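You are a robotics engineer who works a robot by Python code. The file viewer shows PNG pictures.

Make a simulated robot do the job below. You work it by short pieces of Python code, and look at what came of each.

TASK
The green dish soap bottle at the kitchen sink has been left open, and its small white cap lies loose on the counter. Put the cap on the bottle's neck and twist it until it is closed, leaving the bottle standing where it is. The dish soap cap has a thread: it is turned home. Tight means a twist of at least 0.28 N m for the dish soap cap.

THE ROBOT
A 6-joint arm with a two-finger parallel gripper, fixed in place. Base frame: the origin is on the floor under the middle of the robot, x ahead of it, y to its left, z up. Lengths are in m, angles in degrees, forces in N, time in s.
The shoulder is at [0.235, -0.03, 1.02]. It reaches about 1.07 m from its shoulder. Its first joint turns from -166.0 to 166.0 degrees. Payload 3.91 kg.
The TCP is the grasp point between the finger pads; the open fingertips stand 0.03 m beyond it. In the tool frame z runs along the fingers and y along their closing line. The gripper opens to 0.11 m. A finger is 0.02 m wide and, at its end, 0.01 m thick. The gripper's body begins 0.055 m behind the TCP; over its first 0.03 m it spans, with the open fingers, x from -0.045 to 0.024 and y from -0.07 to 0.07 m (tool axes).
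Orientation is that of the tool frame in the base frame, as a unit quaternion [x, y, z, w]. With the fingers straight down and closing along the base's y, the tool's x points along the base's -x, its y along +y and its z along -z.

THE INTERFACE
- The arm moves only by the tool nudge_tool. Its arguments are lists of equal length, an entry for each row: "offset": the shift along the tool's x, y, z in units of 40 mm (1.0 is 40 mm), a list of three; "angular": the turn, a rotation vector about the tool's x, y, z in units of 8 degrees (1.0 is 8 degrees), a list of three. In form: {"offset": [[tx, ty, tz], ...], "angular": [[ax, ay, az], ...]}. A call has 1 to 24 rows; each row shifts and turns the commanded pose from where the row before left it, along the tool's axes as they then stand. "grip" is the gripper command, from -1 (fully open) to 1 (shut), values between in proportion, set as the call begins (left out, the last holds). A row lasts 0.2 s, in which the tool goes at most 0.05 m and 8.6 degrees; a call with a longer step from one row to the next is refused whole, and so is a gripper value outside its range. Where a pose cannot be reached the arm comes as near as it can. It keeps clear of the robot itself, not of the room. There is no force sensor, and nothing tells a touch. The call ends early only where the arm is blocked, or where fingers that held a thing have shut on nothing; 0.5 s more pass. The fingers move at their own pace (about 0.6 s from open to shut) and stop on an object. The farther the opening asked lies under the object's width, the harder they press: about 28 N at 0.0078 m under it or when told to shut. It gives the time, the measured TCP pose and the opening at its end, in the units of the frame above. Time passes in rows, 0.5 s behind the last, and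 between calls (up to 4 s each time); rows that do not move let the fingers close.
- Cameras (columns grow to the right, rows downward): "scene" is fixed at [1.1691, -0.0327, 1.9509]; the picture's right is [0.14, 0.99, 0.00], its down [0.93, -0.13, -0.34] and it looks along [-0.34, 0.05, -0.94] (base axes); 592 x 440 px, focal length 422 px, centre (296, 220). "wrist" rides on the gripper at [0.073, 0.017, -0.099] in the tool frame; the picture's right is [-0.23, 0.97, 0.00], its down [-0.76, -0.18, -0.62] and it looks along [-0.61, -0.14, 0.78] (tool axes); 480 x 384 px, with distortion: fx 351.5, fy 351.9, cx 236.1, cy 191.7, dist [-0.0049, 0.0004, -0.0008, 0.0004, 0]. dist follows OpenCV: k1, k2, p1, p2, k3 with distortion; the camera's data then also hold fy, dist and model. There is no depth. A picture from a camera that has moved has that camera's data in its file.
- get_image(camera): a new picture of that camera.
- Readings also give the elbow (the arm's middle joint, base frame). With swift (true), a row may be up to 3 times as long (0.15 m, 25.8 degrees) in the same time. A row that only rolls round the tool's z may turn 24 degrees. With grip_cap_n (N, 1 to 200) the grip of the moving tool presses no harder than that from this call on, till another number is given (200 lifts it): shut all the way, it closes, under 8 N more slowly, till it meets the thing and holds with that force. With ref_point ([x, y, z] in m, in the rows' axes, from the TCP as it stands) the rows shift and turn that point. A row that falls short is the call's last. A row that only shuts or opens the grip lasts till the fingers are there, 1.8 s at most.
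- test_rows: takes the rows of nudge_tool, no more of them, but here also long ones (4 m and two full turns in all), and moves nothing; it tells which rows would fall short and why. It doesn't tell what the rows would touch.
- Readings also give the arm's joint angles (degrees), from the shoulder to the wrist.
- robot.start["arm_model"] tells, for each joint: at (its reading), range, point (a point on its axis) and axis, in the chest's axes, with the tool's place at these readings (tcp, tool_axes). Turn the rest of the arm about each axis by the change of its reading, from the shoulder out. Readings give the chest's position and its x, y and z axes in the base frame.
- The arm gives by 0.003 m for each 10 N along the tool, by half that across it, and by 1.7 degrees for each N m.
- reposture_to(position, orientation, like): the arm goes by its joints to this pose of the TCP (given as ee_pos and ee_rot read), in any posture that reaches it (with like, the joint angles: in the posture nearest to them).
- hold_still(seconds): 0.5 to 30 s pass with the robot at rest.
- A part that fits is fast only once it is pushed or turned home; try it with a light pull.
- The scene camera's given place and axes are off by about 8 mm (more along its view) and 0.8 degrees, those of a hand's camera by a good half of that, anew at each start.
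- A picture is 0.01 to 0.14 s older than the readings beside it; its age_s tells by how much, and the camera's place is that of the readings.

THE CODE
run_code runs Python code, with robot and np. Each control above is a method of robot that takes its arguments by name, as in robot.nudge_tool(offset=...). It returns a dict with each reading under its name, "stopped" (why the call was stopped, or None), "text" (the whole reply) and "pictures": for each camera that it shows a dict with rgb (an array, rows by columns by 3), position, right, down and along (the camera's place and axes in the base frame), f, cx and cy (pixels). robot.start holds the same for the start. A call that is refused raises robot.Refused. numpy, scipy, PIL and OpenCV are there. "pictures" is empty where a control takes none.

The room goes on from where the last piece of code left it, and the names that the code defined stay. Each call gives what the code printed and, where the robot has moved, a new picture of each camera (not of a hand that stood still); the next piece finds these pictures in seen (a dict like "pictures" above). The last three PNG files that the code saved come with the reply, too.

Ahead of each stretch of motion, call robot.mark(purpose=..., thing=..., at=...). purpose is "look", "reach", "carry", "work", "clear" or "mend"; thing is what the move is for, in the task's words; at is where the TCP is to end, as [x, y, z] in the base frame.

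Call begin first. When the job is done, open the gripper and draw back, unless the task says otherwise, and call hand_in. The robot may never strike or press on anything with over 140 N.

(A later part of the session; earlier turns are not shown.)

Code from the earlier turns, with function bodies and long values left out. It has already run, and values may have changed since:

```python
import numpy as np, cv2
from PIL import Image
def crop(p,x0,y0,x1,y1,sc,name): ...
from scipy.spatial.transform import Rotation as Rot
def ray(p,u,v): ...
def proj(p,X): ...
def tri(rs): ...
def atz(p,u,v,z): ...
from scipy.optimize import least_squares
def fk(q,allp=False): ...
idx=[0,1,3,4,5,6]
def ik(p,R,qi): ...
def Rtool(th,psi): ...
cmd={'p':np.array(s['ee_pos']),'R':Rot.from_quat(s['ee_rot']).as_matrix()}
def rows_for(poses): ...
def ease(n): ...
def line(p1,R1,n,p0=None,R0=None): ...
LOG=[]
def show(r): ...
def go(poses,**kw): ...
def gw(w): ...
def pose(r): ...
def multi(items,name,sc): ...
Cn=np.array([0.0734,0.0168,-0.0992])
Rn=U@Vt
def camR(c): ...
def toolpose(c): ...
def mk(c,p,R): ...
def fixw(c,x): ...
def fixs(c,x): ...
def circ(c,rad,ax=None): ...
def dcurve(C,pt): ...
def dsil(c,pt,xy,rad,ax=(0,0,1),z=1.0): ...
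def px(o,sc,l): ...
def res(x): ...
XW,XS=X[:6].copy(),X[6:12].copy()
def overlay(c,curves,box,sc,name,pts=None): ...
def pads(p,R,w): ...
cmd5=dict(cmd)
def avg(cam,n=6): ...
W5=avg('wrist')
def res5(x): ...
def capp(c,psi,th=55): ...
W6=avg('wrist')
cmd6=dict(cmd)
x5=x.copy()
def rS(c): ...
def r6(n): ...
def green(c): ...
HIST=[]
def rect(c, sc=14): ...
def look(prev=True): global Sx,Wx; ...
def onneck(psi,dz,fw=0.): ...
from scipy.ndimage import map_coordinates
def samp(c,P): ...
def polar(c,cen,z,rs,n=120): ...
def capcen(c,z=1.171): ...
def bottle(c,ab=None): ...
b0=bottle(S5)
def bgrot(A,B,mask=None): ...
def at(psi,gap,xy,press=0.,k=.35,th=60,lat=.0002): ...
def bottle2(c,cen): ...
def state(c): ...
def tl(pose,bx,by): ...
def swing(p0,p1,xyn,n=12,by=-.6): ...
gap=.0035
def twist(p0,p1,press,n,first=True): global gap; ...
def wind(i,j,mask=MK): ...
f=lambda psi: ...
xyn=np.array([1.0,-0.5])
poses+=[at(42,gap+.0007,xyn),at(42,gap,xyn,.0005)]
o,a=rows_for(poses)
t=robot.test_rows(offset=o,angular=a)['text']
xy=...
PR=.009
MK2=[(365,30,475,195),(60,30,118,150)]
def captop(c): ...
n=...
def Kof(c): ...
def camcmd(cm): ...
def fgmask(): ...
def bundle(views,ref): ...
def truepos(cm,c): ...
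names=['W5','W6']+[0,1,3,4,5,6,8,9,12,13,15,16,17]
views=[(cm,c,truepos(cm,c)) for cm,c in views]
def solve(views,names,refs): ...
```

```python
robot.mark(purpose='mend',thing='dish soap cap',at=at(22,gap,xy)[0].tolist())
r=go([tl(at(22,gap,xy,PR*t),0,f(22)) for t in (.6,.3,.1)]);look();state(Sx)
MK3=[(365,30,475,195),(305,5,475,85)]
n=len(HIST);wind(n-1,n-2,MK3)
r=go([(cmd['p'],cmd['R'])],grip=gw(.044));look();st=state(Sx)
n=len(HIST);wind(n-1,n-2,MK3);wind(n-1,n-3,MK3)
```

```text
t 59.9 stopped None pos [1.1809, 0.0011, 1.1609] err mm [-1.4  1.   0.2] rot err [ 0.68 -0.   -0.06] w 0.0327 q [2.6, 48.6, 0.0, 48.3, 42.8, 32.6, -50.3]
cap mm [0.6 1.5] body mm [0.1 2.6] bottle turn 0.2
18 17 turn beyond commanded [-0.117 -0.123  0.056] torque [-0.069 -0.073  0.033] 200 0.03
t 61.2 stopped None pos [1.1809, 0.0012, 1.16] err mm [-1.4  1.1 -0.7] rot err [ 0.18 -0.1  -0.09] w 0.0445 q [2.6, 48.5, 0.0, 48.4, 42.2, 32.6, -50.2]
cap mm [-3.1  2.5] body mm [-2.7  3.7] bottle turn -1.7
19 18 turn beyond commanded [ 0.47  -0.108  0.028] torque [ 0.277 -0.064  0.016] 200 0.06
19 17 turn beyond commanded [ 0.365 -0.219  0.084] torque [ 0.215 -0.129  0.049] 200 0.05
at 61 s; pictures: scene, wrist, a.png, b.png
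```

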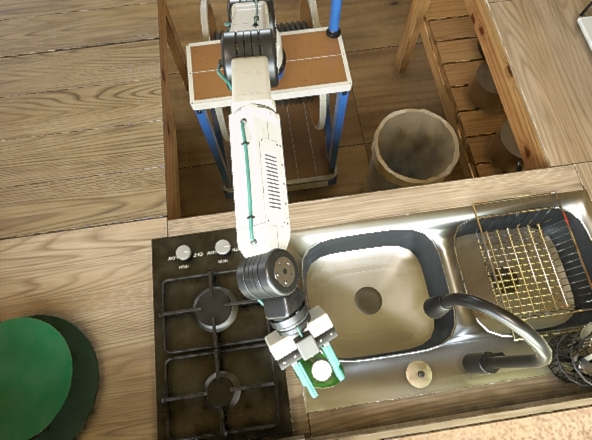

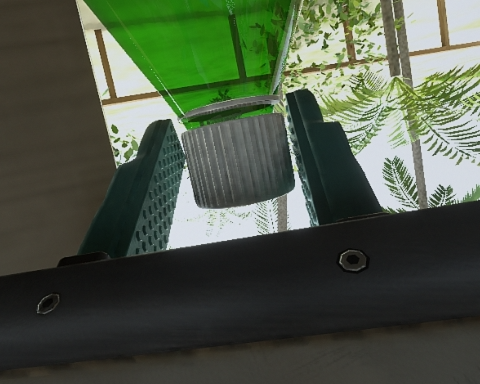

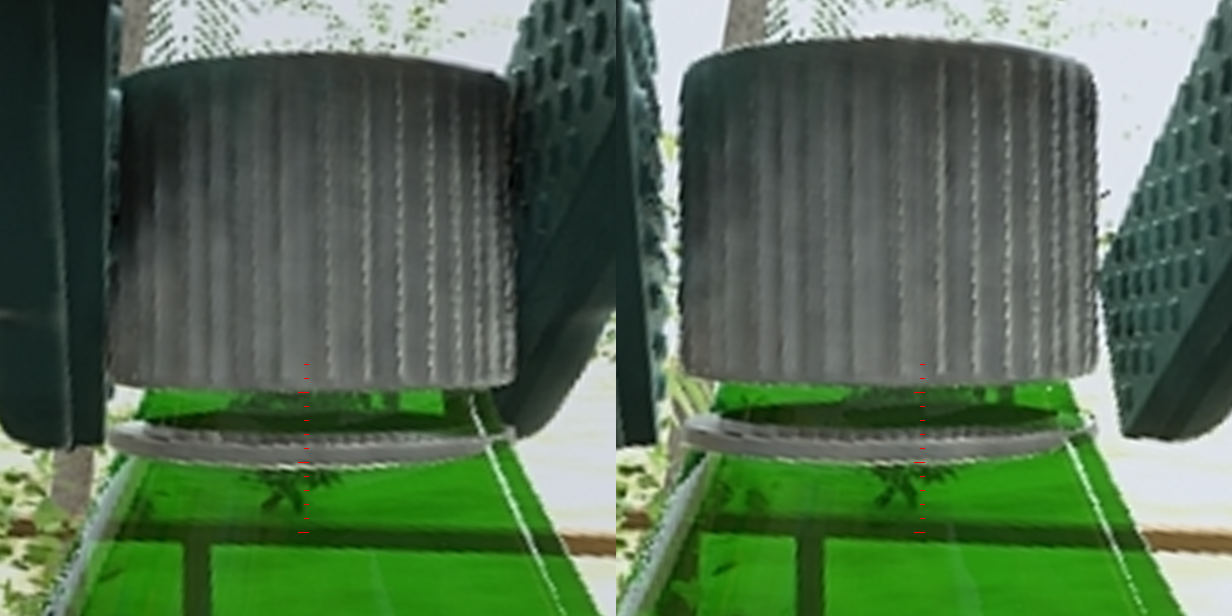

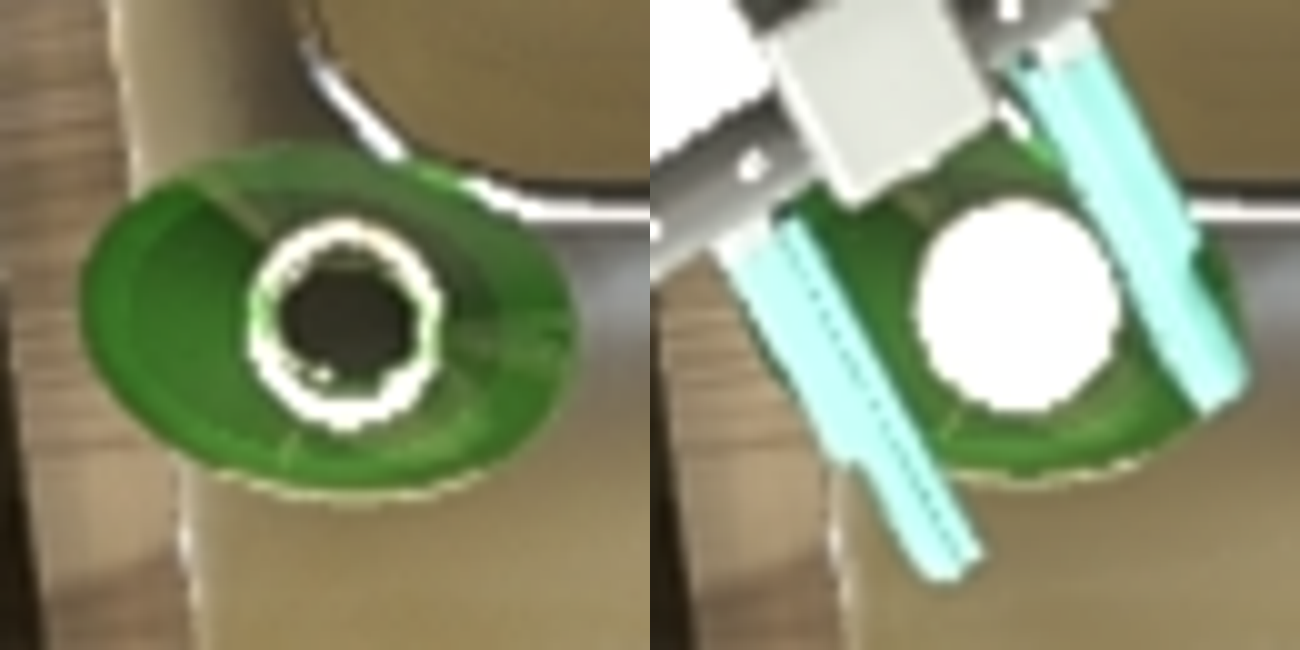

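```python
rest=st[0].copy();xy=np.array([-2.7,1.5]);gap=.0035;BY=-.15
r=go([tl(at(21,gap,(xy+xyn)/2),0,BY),tl(at(20,gap,xy),0,BY)]);look();state(Sx)
def ringspan(c):
    im=rect(c).astype(float);return im
Image.fromarray(np.vstack([rect(HIST[i][2])[300:500] for i in (15,18,19,20)])).resize((1232,1600)).save('c.png')
```

```text
t 61.9 stopped None pos [1.1771, 0.0022, 1.1622] err mm [-1.2  0.3 -0.5] rot err [ 0.12 -0.04  0.13] w 0.0445 q [2.1, 47.2, 0.0, 50.6, 40.6, 30.3, -47.9]
cap mm [-3.1  2.7] body mm [-2.4  3.7] bottle turn -0.1
at 62 s; pictures: scene, wrist, a.png, b.png, c.png
```

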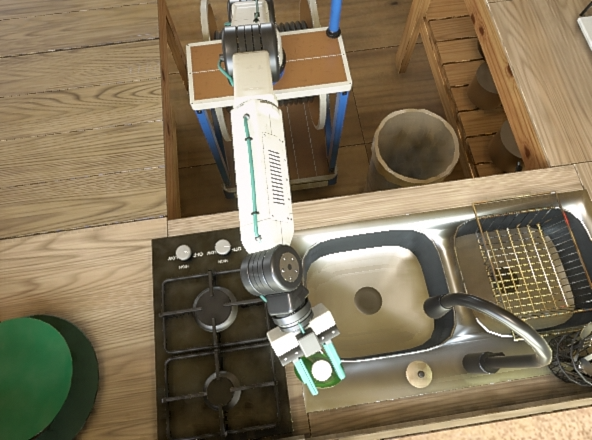

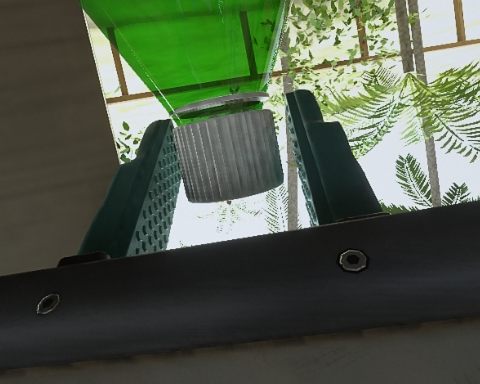

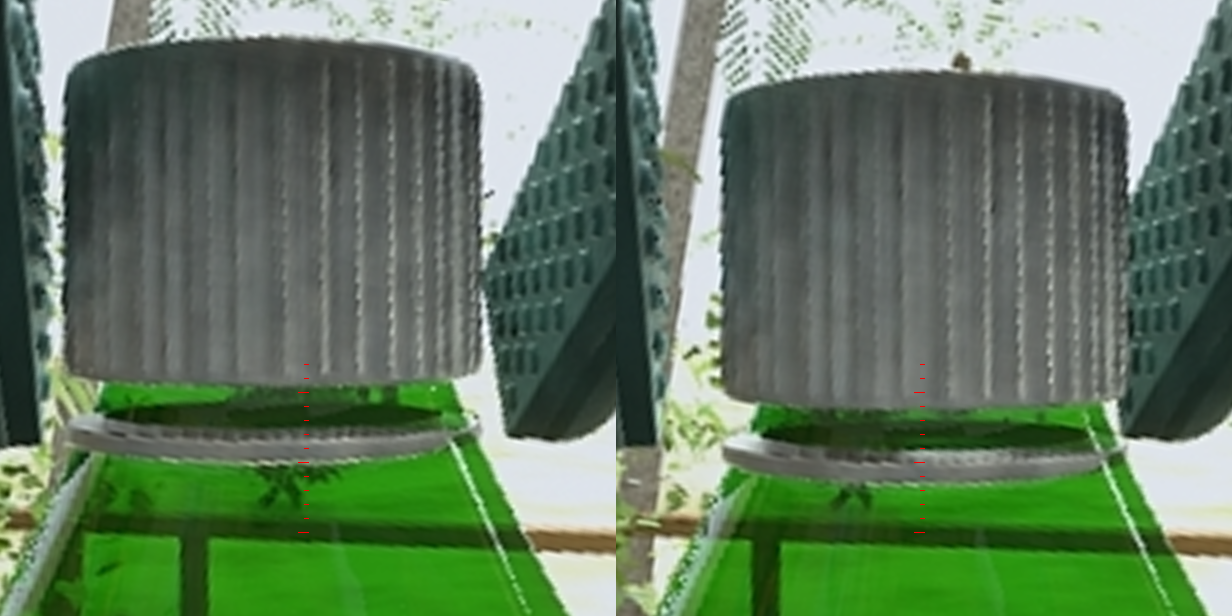

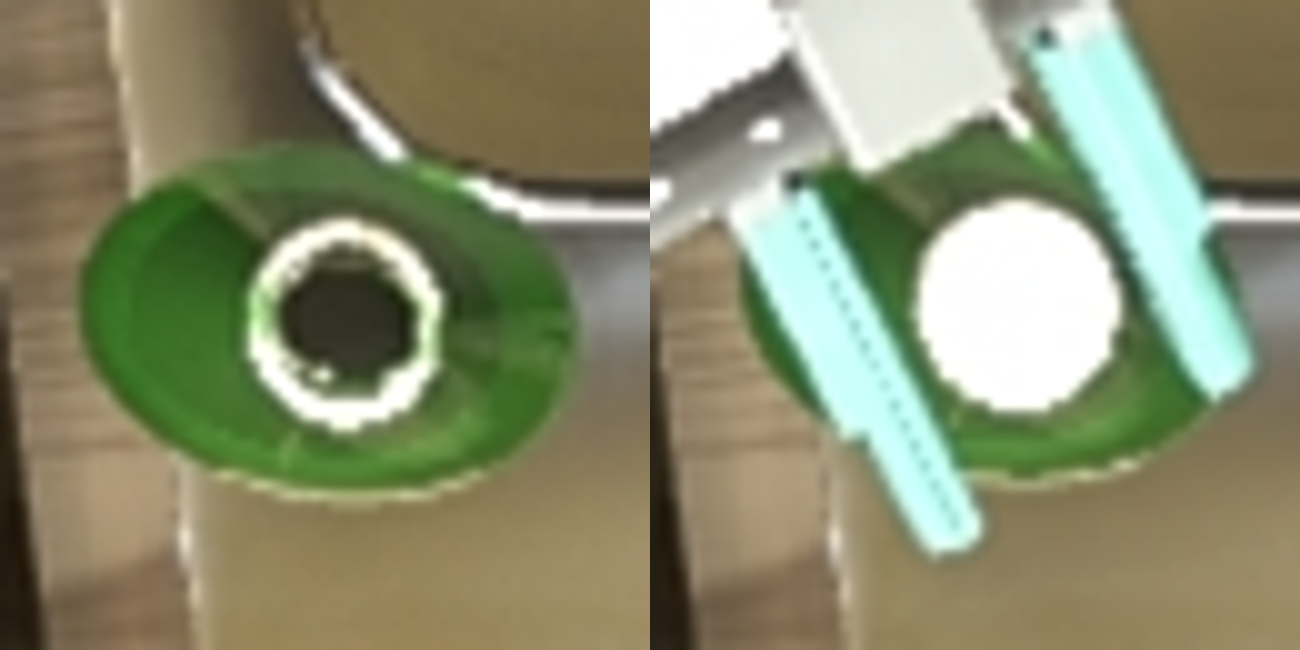

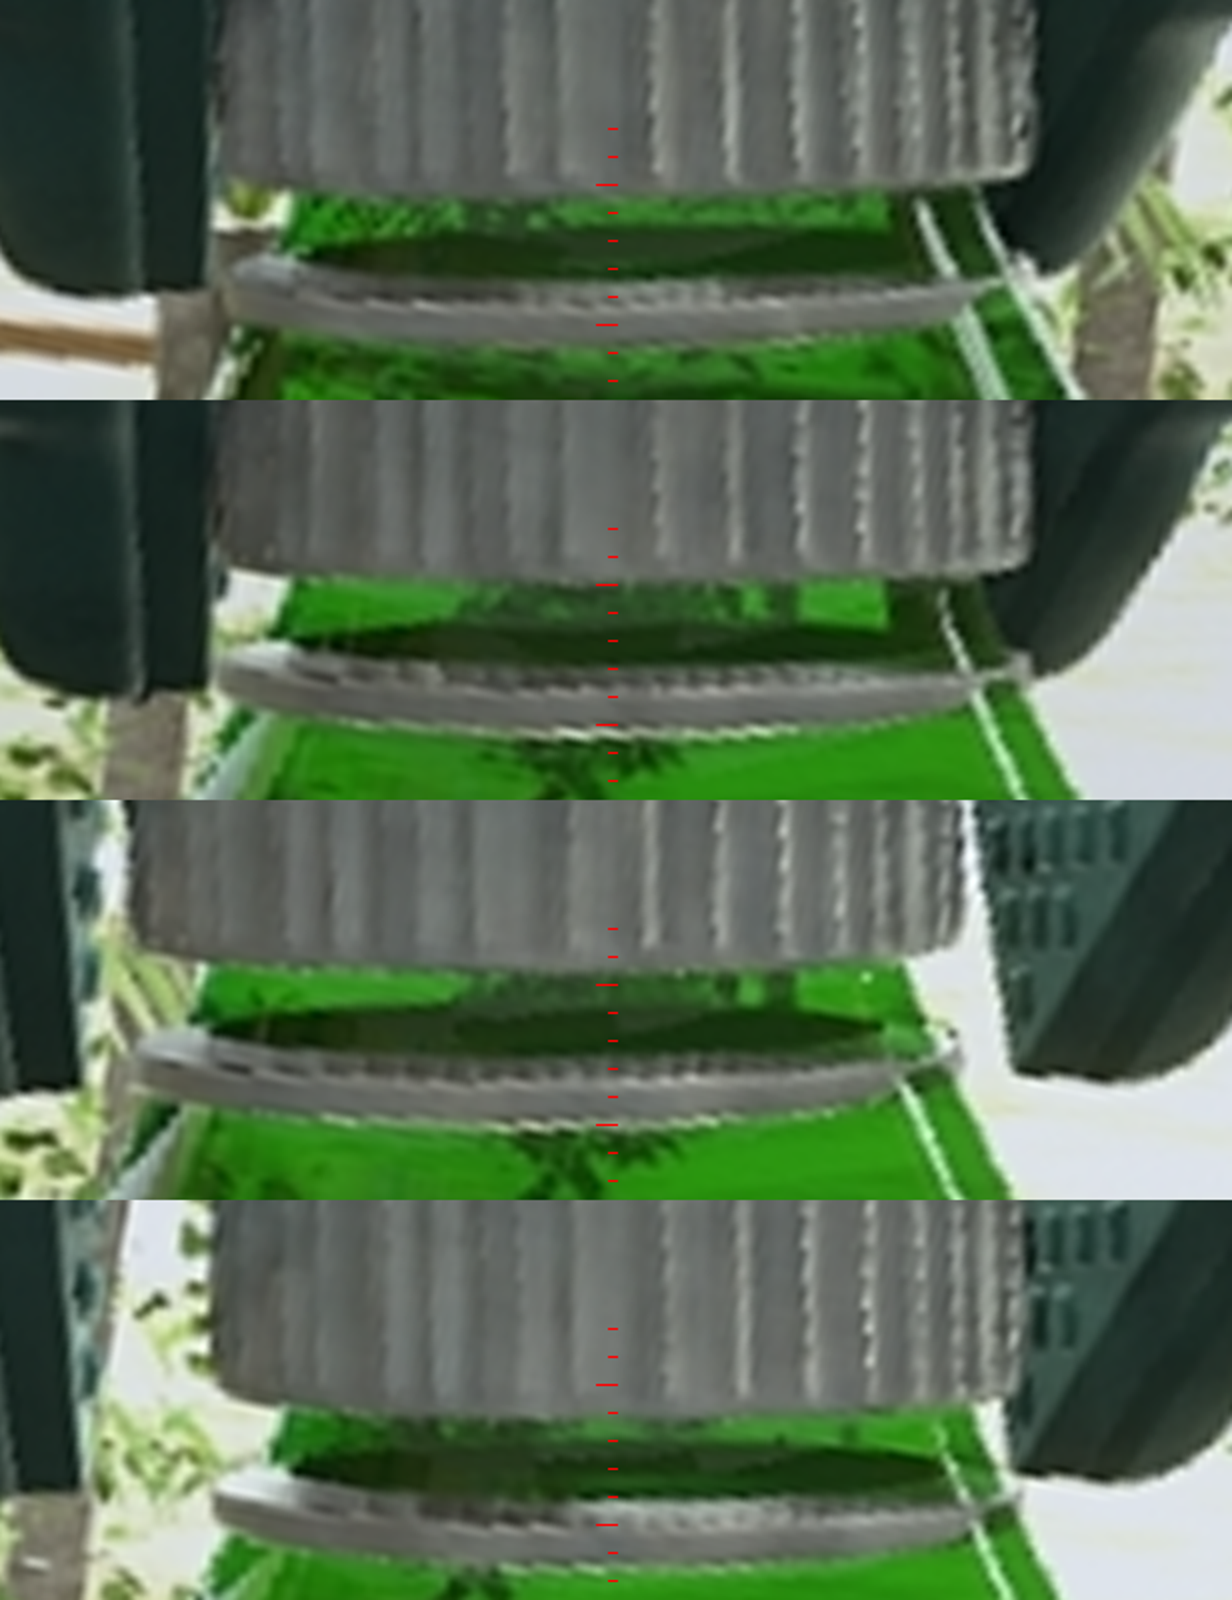

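```python
rest=np.array([-3.1,2.6]);xy=np.array([-2.75,1.65]);gap=.0027
robot.mark(purpose='work',thing='dish soap cap',at=at(2,gap,xy)[0].tolist())
r=go([tl(at(20,gap,xy),0,BY)]*4,grip=1);look();state(Sx)
PR=.0085
r=go([tl(at(20,gap,xy,PR*t),0,BY) for t in (.3,.6,.85,1)]);look();st=state(Sx)
n=len(HIST);wind(n-3,n-2,MK3);wind(n-3,n-1,MK3)
```

```text
t 63.9 stopped None pos [1.1771, 0.0032, 1.1608] err mm [-1.2  1.1 -1.1] rot err [0.04 0.05 0.23] w 0.0326 q [2.1, 47.2, 0.0, 50.8, 40.8, 30.1, -48.2]
cap mm [-3.2  2.8] body mm [-2.8  3.3] bottle turn -0.1
t 65.0 stopped None pos [1.1771, 0.0033, 1.1617] err mm [-4.   0.2  8.3] rot err [0.04 0.05 0.23] w 0.0326 q [2.1, 47.5, 0.0, 50.4, 40.6, 30.3, -48.0]
cap mm [-2.7  2.7] body mm [-2.2  3.3] bottle turn 179.9
20 21 turn beyond commanded [-0.136 -0.011 -0.003] torque [-0.08  -0.007 -0.002] 200 0.04
20 22 turn beyond commanded [-0.106 -0.061  0.013] torque [-0.063 -0.036  0.008] 200 0.03
at 65 s; pictures: scene, wrist, a.png, b.png
```

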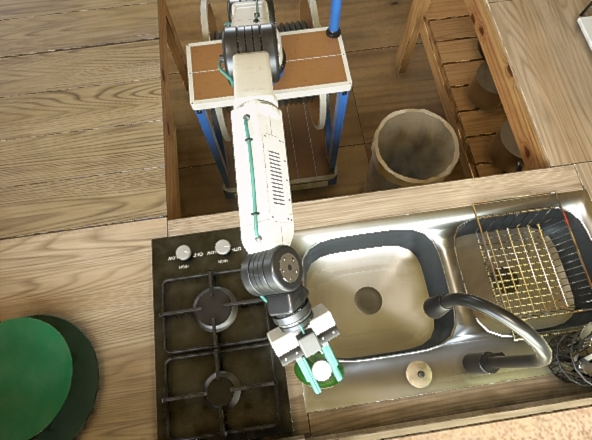

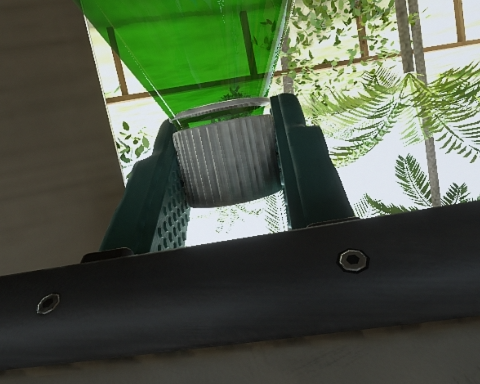

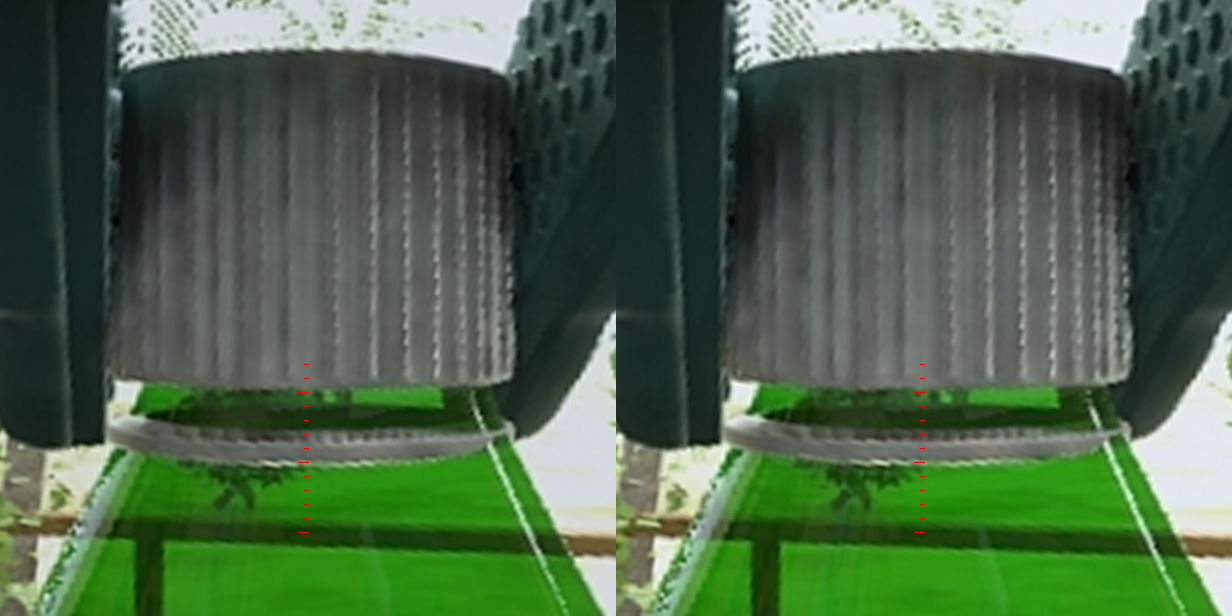

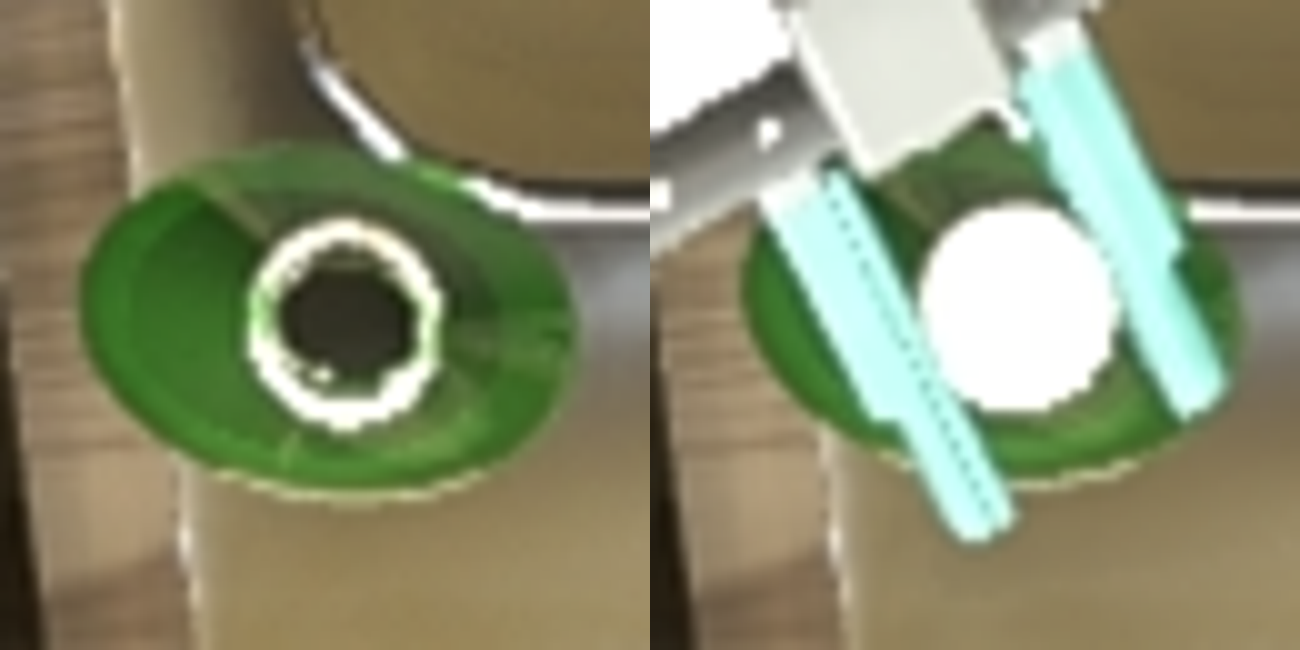

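```python
def state(c):
    cen=capcen(c);b=bottle2(c,cen);o=((cen-x5[7:9])*1000,(np.degrees(b[2]-b0[2])+90)%180-90)
    print('cap mm',o[0].round(1),'body mm',((b[:2]-b0[:2])*1000).round(1),'bottle turn',round(o[1],1));return o
xy=xy+[-.3,-.1]
r=go([tl(at(20-10*t,gap-.0001*t,xy,PR),0,BY) for t in ease(6)]);gap-=.0001;look();st=state(Sx)
for c,rr in LOG[-4:]: print(np.degrees(Rot.from_matrix(fk(rr['joint angles'])[1]@c['R'].T).as_rotvec()).round(2))
def yaw(ids):
    v=[(cmd5,W5),(cmd6,W6)]+[(HIST[i][0],HIST[i][2]) for i in ids]
    solve([(cm,c,truepos(cm,c)) for cm,c in v],['W5','W6']+list(ids),[2+ids.index(20),len(v)-1])
yaw([3,6,19,20,22,23])
```

```text
t 66.5 stopped None pos [1.1786, 0.0029, 1.1605] err mm [-2.3  0.4  7.2] rot err [ 0.06 -0.39  0.08] w 0.0326 q [-0.1, 45.7, 0.0, 53.6, 23.3, 22.3, -26.7]
cap mm [-2.1  2.8] body mm [-1.7  3.1] bottle turn -8.9
[ 0.13 -0.04  0.09]
[ 0.07 -0.09  0.08]
[0.05 0.03 0.14]
[ 0.04 -0.3   0.05]
W5 psi 20 [-0.11 -0.14 -0.19] 123
W6 psi 36 [-0.21 -0.04  0.01] 12
3 psi 36 [-0.19 -0.07 -0.09] 21
6 psi 2 [0.14 0.06 0.01] 48
19 psi 22 [ 0.18  0.13 -0.15] 213
20 psi 20 [0.17 0.06 0.02] 82
22 psi 20 [0.12 0.01 0.  ] 286
23 psi 10 [-0.03 -0.23  0.02] 44
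inv depth [0.2325 0.275  0.3893] res 0.046990386140572854
at 66 s; pictures: scene, wrist, a.png, b.png
```

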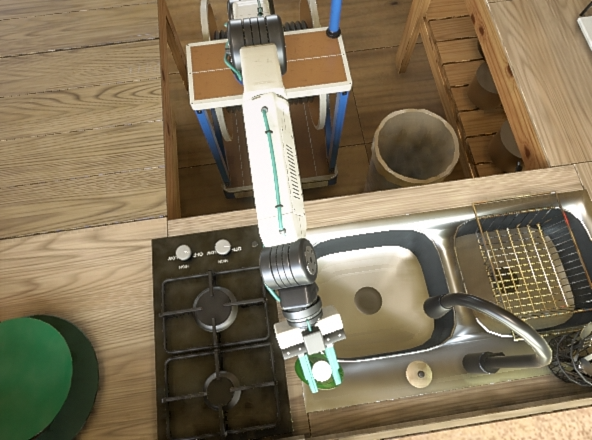

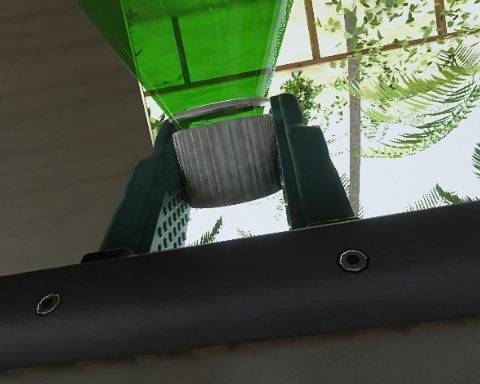

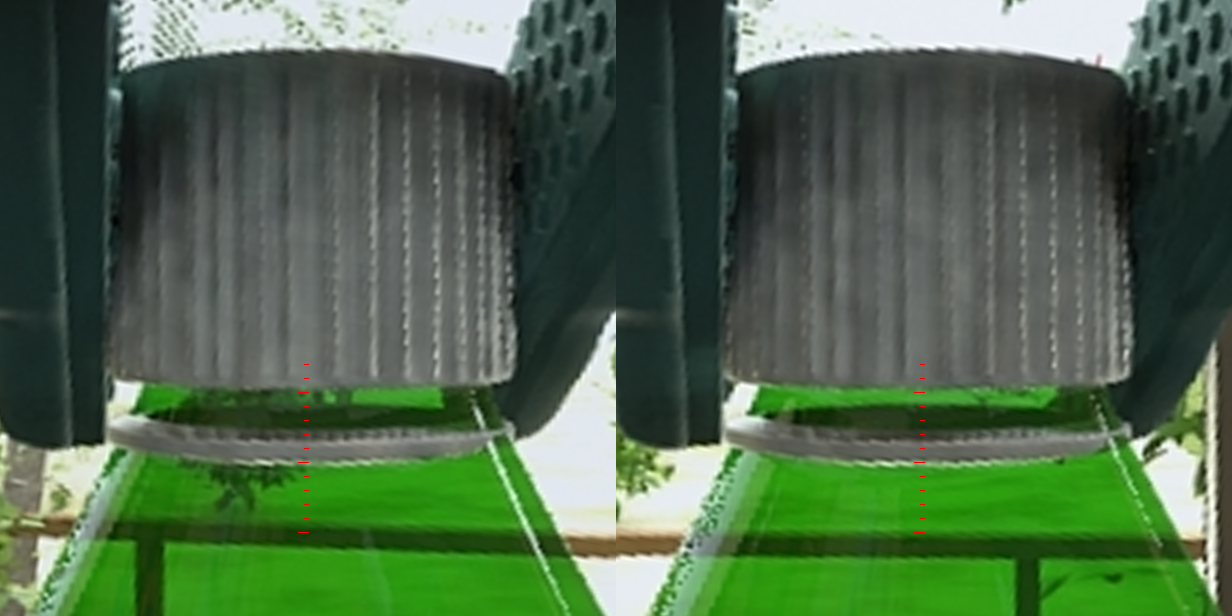

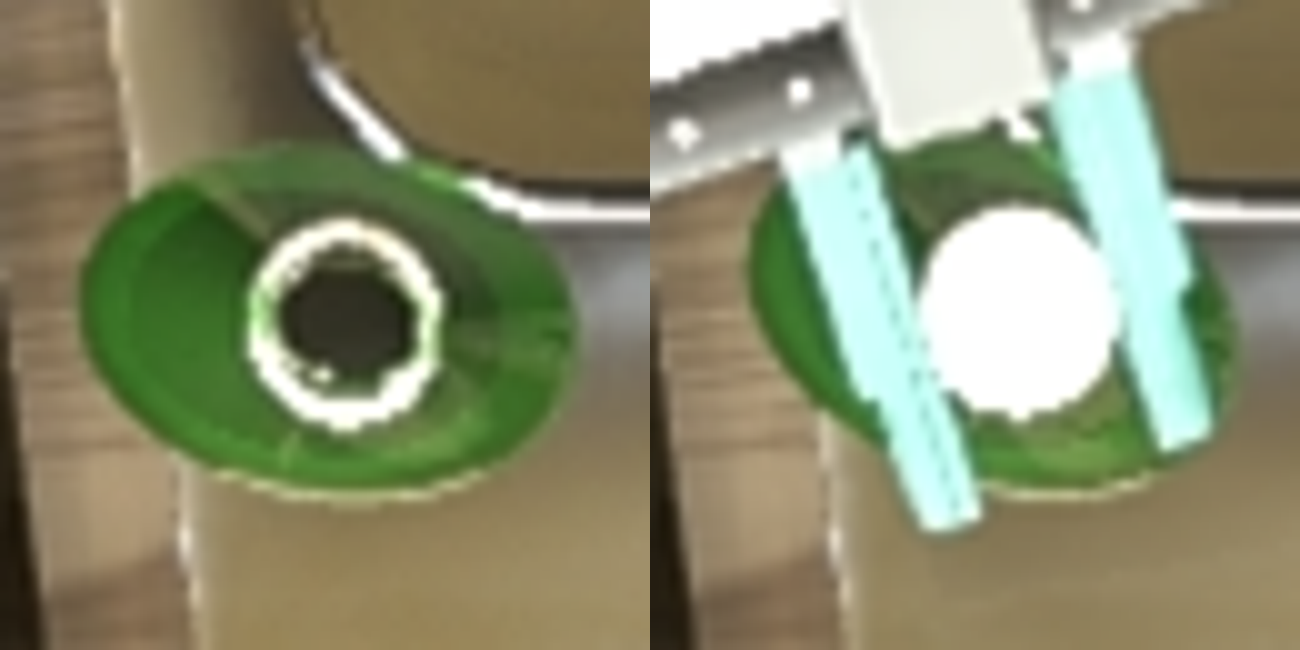

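```python
Wn=avg('wrist',4)
print(bgrot(HIST[-1][2],Wn,MK3),bgrot(HIST[-1][2],seen['wrist'],MK3))
print(toolpose(Wn)[0],toolpose(HIST[-1][2])[0])
for i,(c,rr) in enumerate(LOG):
    p,R=fk(rr['joint angles']);q=ik(c['p'],c['R'],rr['joint angles'])[0]
    print(i,rr['clock'],round(np.degrees(np.arctan2(c['R'][1,2],c['R'][0,2]))),rr['grip_width'],((p-c['p'])*1000).round(1),np.degrees(Rot.from_matrix(R@c['R'].T).as_rotvec()).round(2),(rr['joint angles']-q)[idx].round(1))
for i,(c,_,w) in enumerate(HIST):
    p,R=toolpose(w);print(i,((p-c['p'])*1000).round(1),np.degrees(Rot.from_matrix(R@c['R'].T).as_rotvec()).round(2))
```

```text
(array([ 0.0053,  0.0045, -0.0011]), 200, np.float64(0.02755370236407083)) (array([ 0.0013,  0.0012, -0.0002]), 200, np.float64(0.011846592992828371))
[1.1787 0.0027 1.1612] [1.1787 0.0027 1.1612]
0 2.4 0 0.0699 [-0.1 -0.6 -0.5] [ 0.05 -0.05  0.05] [ 0.2  0.   0.1  1.9 -0.2 -2. ]
1 4.2 3 0.0699 [-1.2 -1.4 -1.3] [ 0.13 -0.31 -0.17] [ 0.2  0.1  0.3 -0.2 -0.8  0.2]
2 6.0 3 0.0558 [-1.3 -1.2 -2. ] [ 0.13 -0.21 -0.21] [ 0.1  0.2  0.3  0.1 -0.7  0.1]
3 7.6 3 0.0325 [-0.4 -0.5 -1. ] [ 0.1  -0.31 -0.09] [ 0.1  0.2  0.2 -0.  -0.7  0.1]
4 11.3 20 0.0325 [-0.9 -0.2 -3.4] [-0.12 -0.15 -0.09] [-0.  -0.2  0.9  0.4 -0.7 -0.6]
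5 13.2 36 0.0325 [-1.  -0.5 -2. ] [-0.17 -0.16  0.09] [ 0.  -0.7  1.6  0.4 -0.7 -1. ]
6 14.9 39 0.0325 [-0.9 -0.7 -2.3] [-0.17  0.23 -0.23] [-0.  -0.5  1.2 -0.1 -0.5 -0.2]
7 15.7 40 0.0325 [-1.3 -1.9  0.9] [-0.   -0.03 -0.07] [ 0.1 -0.6  1.   0.2 -0.3 -0.4]
8 18.9 -37 0.0325 [-0.6  0.8  0.4] [ 0.22 -0.27  0.36] [ 0.  -1.1  2.  -0.1 -1.2  0.7]
9 22.2 36 0.0504 [ 0.  -0.9 -1.8] [ 0.01  0.02 -0.05] [ 0.1 -0.1  0.4  0.2 -0.2 -0.2]
10 23.6 41 0.0504 [-0.6  0.8 -0.8] [-0.08 -0.16 -0.05] [-0.1 -0.4  1.   0.3 -0.5 -0.6]
11 25.1 41 0.0327 [-0.4 -0.7 -1.6] [ 0.05  0.02 -0.17] [ 0.  -0.3  0.9  0.3 -0.4 -0.4]
12 28.0 2 0.0327 [-1.2  0.2  3.2] [ 0.13 -0.11  0.09] [ 0.  -0.3  0.2  0.4  0.  -0.4]
13 30.5 -36 0.0327 [-1.4  1.6  2.5] [ 0.34 -0.29  0.15] [-0.1 -0.6  0.9 -0.  -0.4  0.5]
14 31.3 -36 0.0326 [-0.4  0.  -1.4] [0.15 0.09 0.04] [ 0.  -0.2  0.4  0.1 -0.2  0.2]
15 34.7 41 0.0497 [-1.1  0.6 -0.3] [-0.22  0.14 -0.1 ] [-0.1 -0.4  0.7 -0.2 -0.3 -0. ]
16 36.7 42 0.0324 [-1.1  0.6 -2. ] [-0.14  0.25 -0.19] [-0.1 -0.5  1.  -0.1 -0.4 -0.1]
17 41.2 -37 0.0324 [-1.4  0.1  4.4] [ 0.12 -0.18  0.27] [ 0.  -0.7  0.7  0.1 -0.4  0. ]
18 41.7 -37 0.0324 [-0.3 -0.1 -1.5] [0.02 0.01 0.11] [ 0.  -0.2  0.6 -0.1 -0.3  0.3]
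19 45.2 42 0.0504 [-1.6 -0.8 -0.7] [-0.37 -0.04 -0.02] [ 0.  -0.6  1.1 -0.  -0.4 -0.6]
20 47.0 42 0.033 [-1.3 -0.7 -1.3] [-0.33  0.1   0.02] [ 0.  -0.4  0.8 -0.1 -0.2 -0.4]
21 51.3 -37 0.033 [-2.4  0.8  4.6] [ 0.11 -0.18  0.53] [ 0.  -1.1  1.5 -0.  -0.8  0.2]
22 55.8 42 0.033 [-1.2 -0.   0.6] [ 0.19  0.03 -0.22] [ 0.  -0.7  1.3  0.4 -0.5 -0.3]
23 56.7 42 0.033 [-2.8 -2.2  8.5] [ 0.18 -0.03 -0.3 ] [ 0.2 -1.   0.7  0.   0.   0.3]
24 59.0 22 0.0327 [-2.6  0.7  8.1] [ 0.58 -0.13 -0.02] [ 0.  -0.7  0.3  0.4  0.3  0.3]
25 59.9 22 0.0327 [-1.   1.9  0.3] [ 0.6  -0.06  0.01] [-0.1 -0.2  0.5  1.  -0.2 -0.4]
26 61.2 22 0.0445 [-1.6  1.1  0.1] [ 0.09 -0.    0.04] [-0.1 -0.3  0.6  0.4 -0.2 -0.3]
27 61.9 20 0.0445 [-1.1  0.7 -0.7] [ 0.13 -0.04  0.09] [-0.  -0.2  0.5  0.6 -0.2 -0.6]
28 63.9 20 0.0326 [-1.   0.4 -1.3] [ 0.07 -0.09  0.08] [-0.  -0.2  0.6  0.7 -0.3 -0.8]
29 65.0 20 0.0326 [-2.7 -0.5  5.8] [0.05 0.03 0.14] [ 0.1 -0.6  0.3 -0.1  0.4  0.1]
30 66.5 10 0.0326 [-2.2 -0.3  7. ] [ 0.04 -0.3   0.05] [ 0.  -0.6  0.3  0.2  0.1 -0.2]
0 [-1.7 -0.6 -2.2] [-0.09  0.32 -0.25]
1 [-2.8 -2.3  1.5] [ 0.03 -0.14 -0.16]
2 [-1.6  0.2 -0.8] [ 0.12 -0.17  0.35]
3 [-0.5  0.1 -1.5] [ 0.09 -0.05  0.01]
4 [-1.4  1.1 -1.2] [ 0.05 -0.04 -0.06]
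5 [-1.3  1.  -1.5] [ 0.07  0.06 -0.05]
6 [-0.7  0.7  2.2] [ 0.17 -0.04  0.18]
7 [-1.6 -0.1  3.3] [ 0.42 -0.4   0.24]
8 [-1.8  0.1 -0.5] [-0.25  0.1  -0.  ]
9 [-1.5 -0.2 -0.5] [-0.1   0.16 -0.13]
10 [-1.5 -0.4  4.4] [ 0.2  -0.12  0.22]
11 [-0.8 -1.2 -1.1] [-0.   -0.04  0.11]
12 [-2.3 -0.1 -0.9] [-0.24 -0.01  0.06]
13 [-1.5 -0.4 -1.8] [-0.19  0.18  0.15]
14 [-2.5 -0.5  5.3] [ 0.11 -0.22  0.55]
15 [-2.4  1.   1. ] [ 0.24  0.06 -0.19]
16 [-3.8 -1.9  9.2] [ 0.35 -0.07 -0.24]
17 [-3.3  1.4  8.7] [ 0.44 -0.08  0.15]
18 [-1.   2.4 -0.2] [ 0.72 -0.02 -0.07]
19 [-2.2  1.3 -1.2] [0.16 0.08 0.03]
20 [-1.3  0.  -0.8] [0.08 0.02 0.16]
21 [-2.5  0.1 -1.4] [-0.01 -0.03  0.14]
22 [-3.1  1.2  6.8] [ 0.1  -0.08  0.14]
23 [-2.2  0.2  7.9] [ 0.01 -0.22  0.11]
at 66 s; pictures: none, as the robot has not moved
```

```python
def handrot(iref,inew,rho=.275):
    (ca,sa,wa),(cn,sn,wn)=HIST[iref],HIST[inew];K=Kof(wa)
    pa,Ra=camcmd(ca);pn,Rn_=camcmd(cn);H=K@Rn_.T@Ra@np.linalg.inv(K)
    a=cv2.cvtColor(wa['rgb'],cv2.COLOR_RGB2GRAY);b=cv2.warpPerspective(cv2.cvtColor(wn['rgb'],cv2.COLOR_RGB2GRAY),H,(480,384),flags=cv2.INTER_CUBIC|cv2.WARP_INVERSE_MAP)
    m=np.zeros_like(a);m[10:192,392:470]=255;m[10:75,315:470]=255;m[10:110,345:470]=255;m[216:227,205:275]=255
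    m2=np.zeros_like(a);m2[10:192,392:470]=255;m2[10:75,305:470]=255;m2[10:110,335:470]=255;m2[214:229,203:277]=255
    m&=cv2.warpPerspective(m2,H,(480,384),flags=cv2.INTER_NEAREST|cv2.WARP_INVERSE_MAP)
    p0=cv2.goodFeaturesToTrack(a,250,.02,4,mask=m);p1,ok,_=cv2.calcOpticalFlowPyrLK(a,b,p0,None,winSize=(13,13),maxLevel=2);ok=ok[:,0]==1
    p1=cv2.perspectiveTransform(p1[ok].astype(float),H);p0=p0[ok].astype(float)
    und=lambda uv:np.c_[cv2.undistortPoints(uv,K,wa['dist'])[:,0],np.ones(len(uv))];d0,d1=und(p0),und(p1)
    off=Ra.T@(pa-ca['p']);sh=np.r_[capcen(sn)-capcen(sa),0]
    def f_(v):
        R=Rot.from_rotvec(v).as_matrix()@Rn_;c=(d0@Ra.T+rho*(Ra@off-R@off-sh))@R
        return ((c[:,:2]/c[:,2:]-d1[:,:2])*351).ravel()
    z=least_squares(f_,np.zeros(3),loss='soft_l1',f_scale=.15)
    print('hand turn beyond commanded',iref,'->',inew,np.degrees(z.x).round(3),len(d0),np.median(abs(z.fun)).round(2));return np.degrees(z.x)
handrot(22,23);handrot(20,22)
psi=10.
def step(dxy,dpsi,ref=23,n=2,pr=None):
    global xy,psi,PR,r
    xy=xy+np.array(dxy);poses=[]
    if pr is not None: PR=pr
    if np.any(dxy) or pr is not None: poses+=[tl(at(psi,gap,xy,PR),0,BY)]*2
    if dpsi: poses+=[tl(at(psi-dpsi*(i+1)/n,gap,xy,PR),0,BY) for i in range(n)]
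    psi-=dpsi;r=go(poses);look();state(Sx);return handrot(ref,len(HIST)-1)
step((1.2,-1.4),1.5)
```

```text
hand turn beyond commanded 22 -> 23 [-0.414 -0.424  0.039] 102 0.16
hand turn beyond commanded 20 -> 22 [-0.103 -0.061  0.012] 248 0.05
t 67.5 stopped None pos [1.1777, 0.0021, 1.1617] err mm [-4.4  1.1  8.4] rot err [ 0.04 -0.28 -0.02] w 0.0326 q [-0.4, 45.8, 0.0, 53.5, 19.5, 21.7, -22.1]
cap mm [-1.3  2.2] body mm [-1.1  2.7] bottle turn -10.6
hand turn beyond commanded 23 -> 24 [ 0.097  0.069 -0.081] 223 0.15
at 68 s; pictures: scene, wrist, a.png, b.png
```

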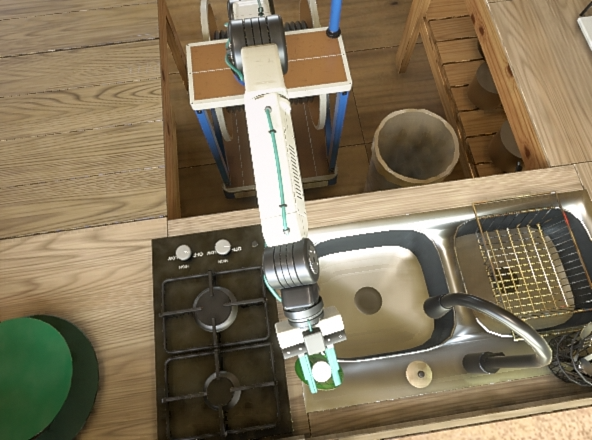

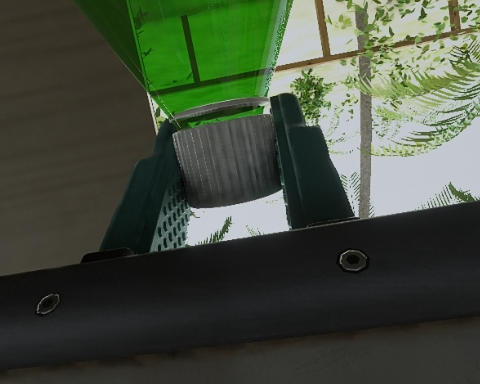

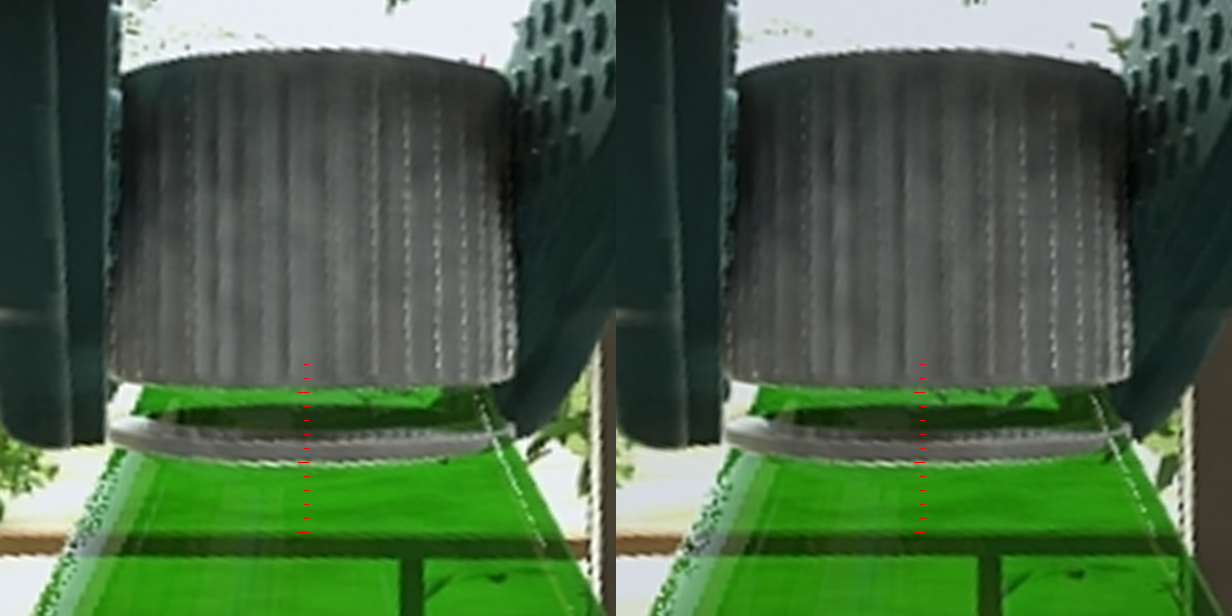

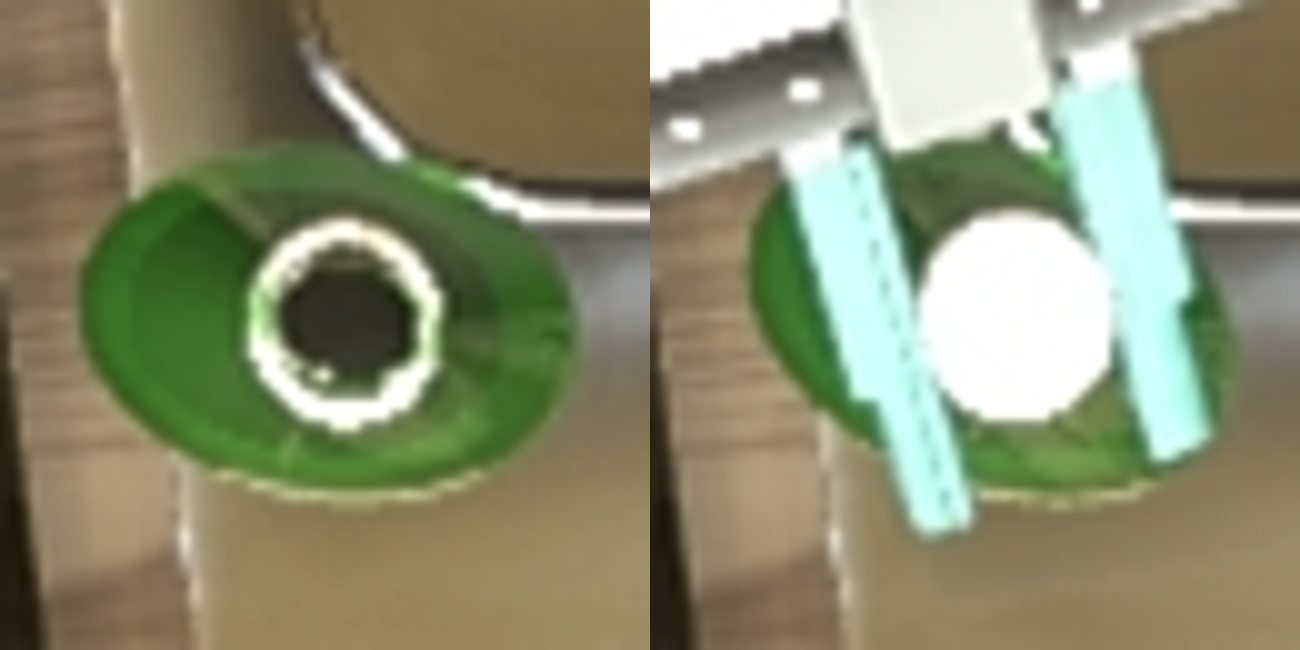

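```python
from scipy.ndimage import gaussian_filter
BM=np.zeros((384,480),'uint8')
for poly in ([(308,5),(474,5),(474,195),(362,205),(335,118),(312,108),(303,85),(290,82)],[(135,5),(255,5),(243,82),(188,93)],[(200,214),(282,205),(284,222),(198,234)]):
    cv2.fillPoly(BM,[np.array(poly)],255)
def hp(c):
    g=c['rgb'][...,1].astype(float);g=np.log(g+20);return gaussian_filter(g,1.0)-gaussian_filter(g,4)
def handrot(iref,inew,rho=.275,quiet=False):
    (ca,sa,wa),(cn,sn,wn)=HIST[iref],HIST[inew];K=Kof(wa)
    pa,Ra=camcmd(ca);pn,Rn_=camcmd(cn);a,b=hp(wa),hp(wn)
    v,u=np.nonzero((BM>0)&(np.hypot(*np.gradient(a))>.012))
    d0=np.c_[cv2.undistortPoints(np.c_[u,v].astype(float)[:,None],K,wa['dist'])[:,0],np.ones(len(u))]
    off=Ra.T@(pa-ca['p']);sh=np.r_[capcen(sn)-capcen(sa),0]
    def uv(x,d0):
        R=Rot.from_rotvec(np.radians(x)).as_matrix()@Rn_;c=(d0@Ra.T+rho*(Ra@off-R@off-sh))@R
        return cv2.projectPoints(c,np.zeros(3),np.zeros(3),K,wa['dist'])[0][:,0]
    q=uv(np.zeros(3),d0);ok=map_coordinates(BM,[q[:,1],q[:,0]],order=0)>0;d0=d0[ok];a0=a[v[ok],u[ok]]
    def f_(x): q=uv(x,d0);return map_coordinates(b,[q[:,1],q[:,0]],order=1)-a0
    z=least_squares(f_,np.full(3,.01),loss='cauchy',f_scale=.02,diff_step=None,jac=lambda x:np.stack([(f_(x+e*.03)-f_(x-e*.03))/.06 for e in np.eye(3)],1))
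    if not quiet: print('hand turn beyond commanded',iref,'->',inew,z.x.round(3),len(d0),np.median(abs(z.fun)).round(4))
    return z.x
for i,j in ((20,21),(21,22),(22,23),(23,24),(22,24),(19,18),(19,17),(19,20)): handrot(i,j)
im=Wx['rgb'].copy();im[BM==0]//=3;Image.fromarray(im).save('a.png')
```

```text
hand turn beyond commanded 20 -> 21 [-0.119  0.001 -0.007] 28169 0.0144
hand turn beyond commanded 21 -> 22 [ 0.031 -0.049  0.021] 27541 0.0128
hand turn beyond commanded 22 -> 23 [-0.192 -0.272 -0.004] 10476 0.0199
hand turn beyond commanded 23 -> 24 [ 0.135  0.087 -0.087] 22272 0.0133
hand turn beyond commanded 22 -> 24 [-0.102 -0.217 -0.084] 8926 0.0212
hand turn beyond commanded 19 -> 18 [ 0.504 -0.086  0.063] 28523 0.0171
hand turn beyond commanded 19 -> 17 [ 0.395 -0.205  0.119] 28523 0.0177
hand turn beyond commanded 19 -> 20 [-0.012 -0.118  0.201] 24815 0.0197
at 68 s; pictures: a.png
```

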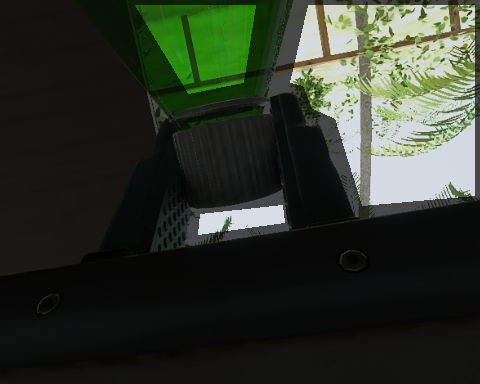

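```python
step((1.8,-.6),0,ref=24)
```

```text
t 68.0 stopped None pos [1.1792, 0.0022, 1.1614] err mm [-4.7  1.8  8.1] rot err [ 0.31 -0.    0.15] w 0.0326 q [-0.4, 46.1, 0.0, 52.7, 19.2, 22.4, -21.7]
cap mm [0.1 1.2] body mm [-0.1  2.1] bottle turn -10.3
hand turn beyond commanded 24 -> 25 [ 0.146  0.235 -0.044] 24827 0.0115
at 68 s; pictures: scene, wrist, a.png, b.png
```

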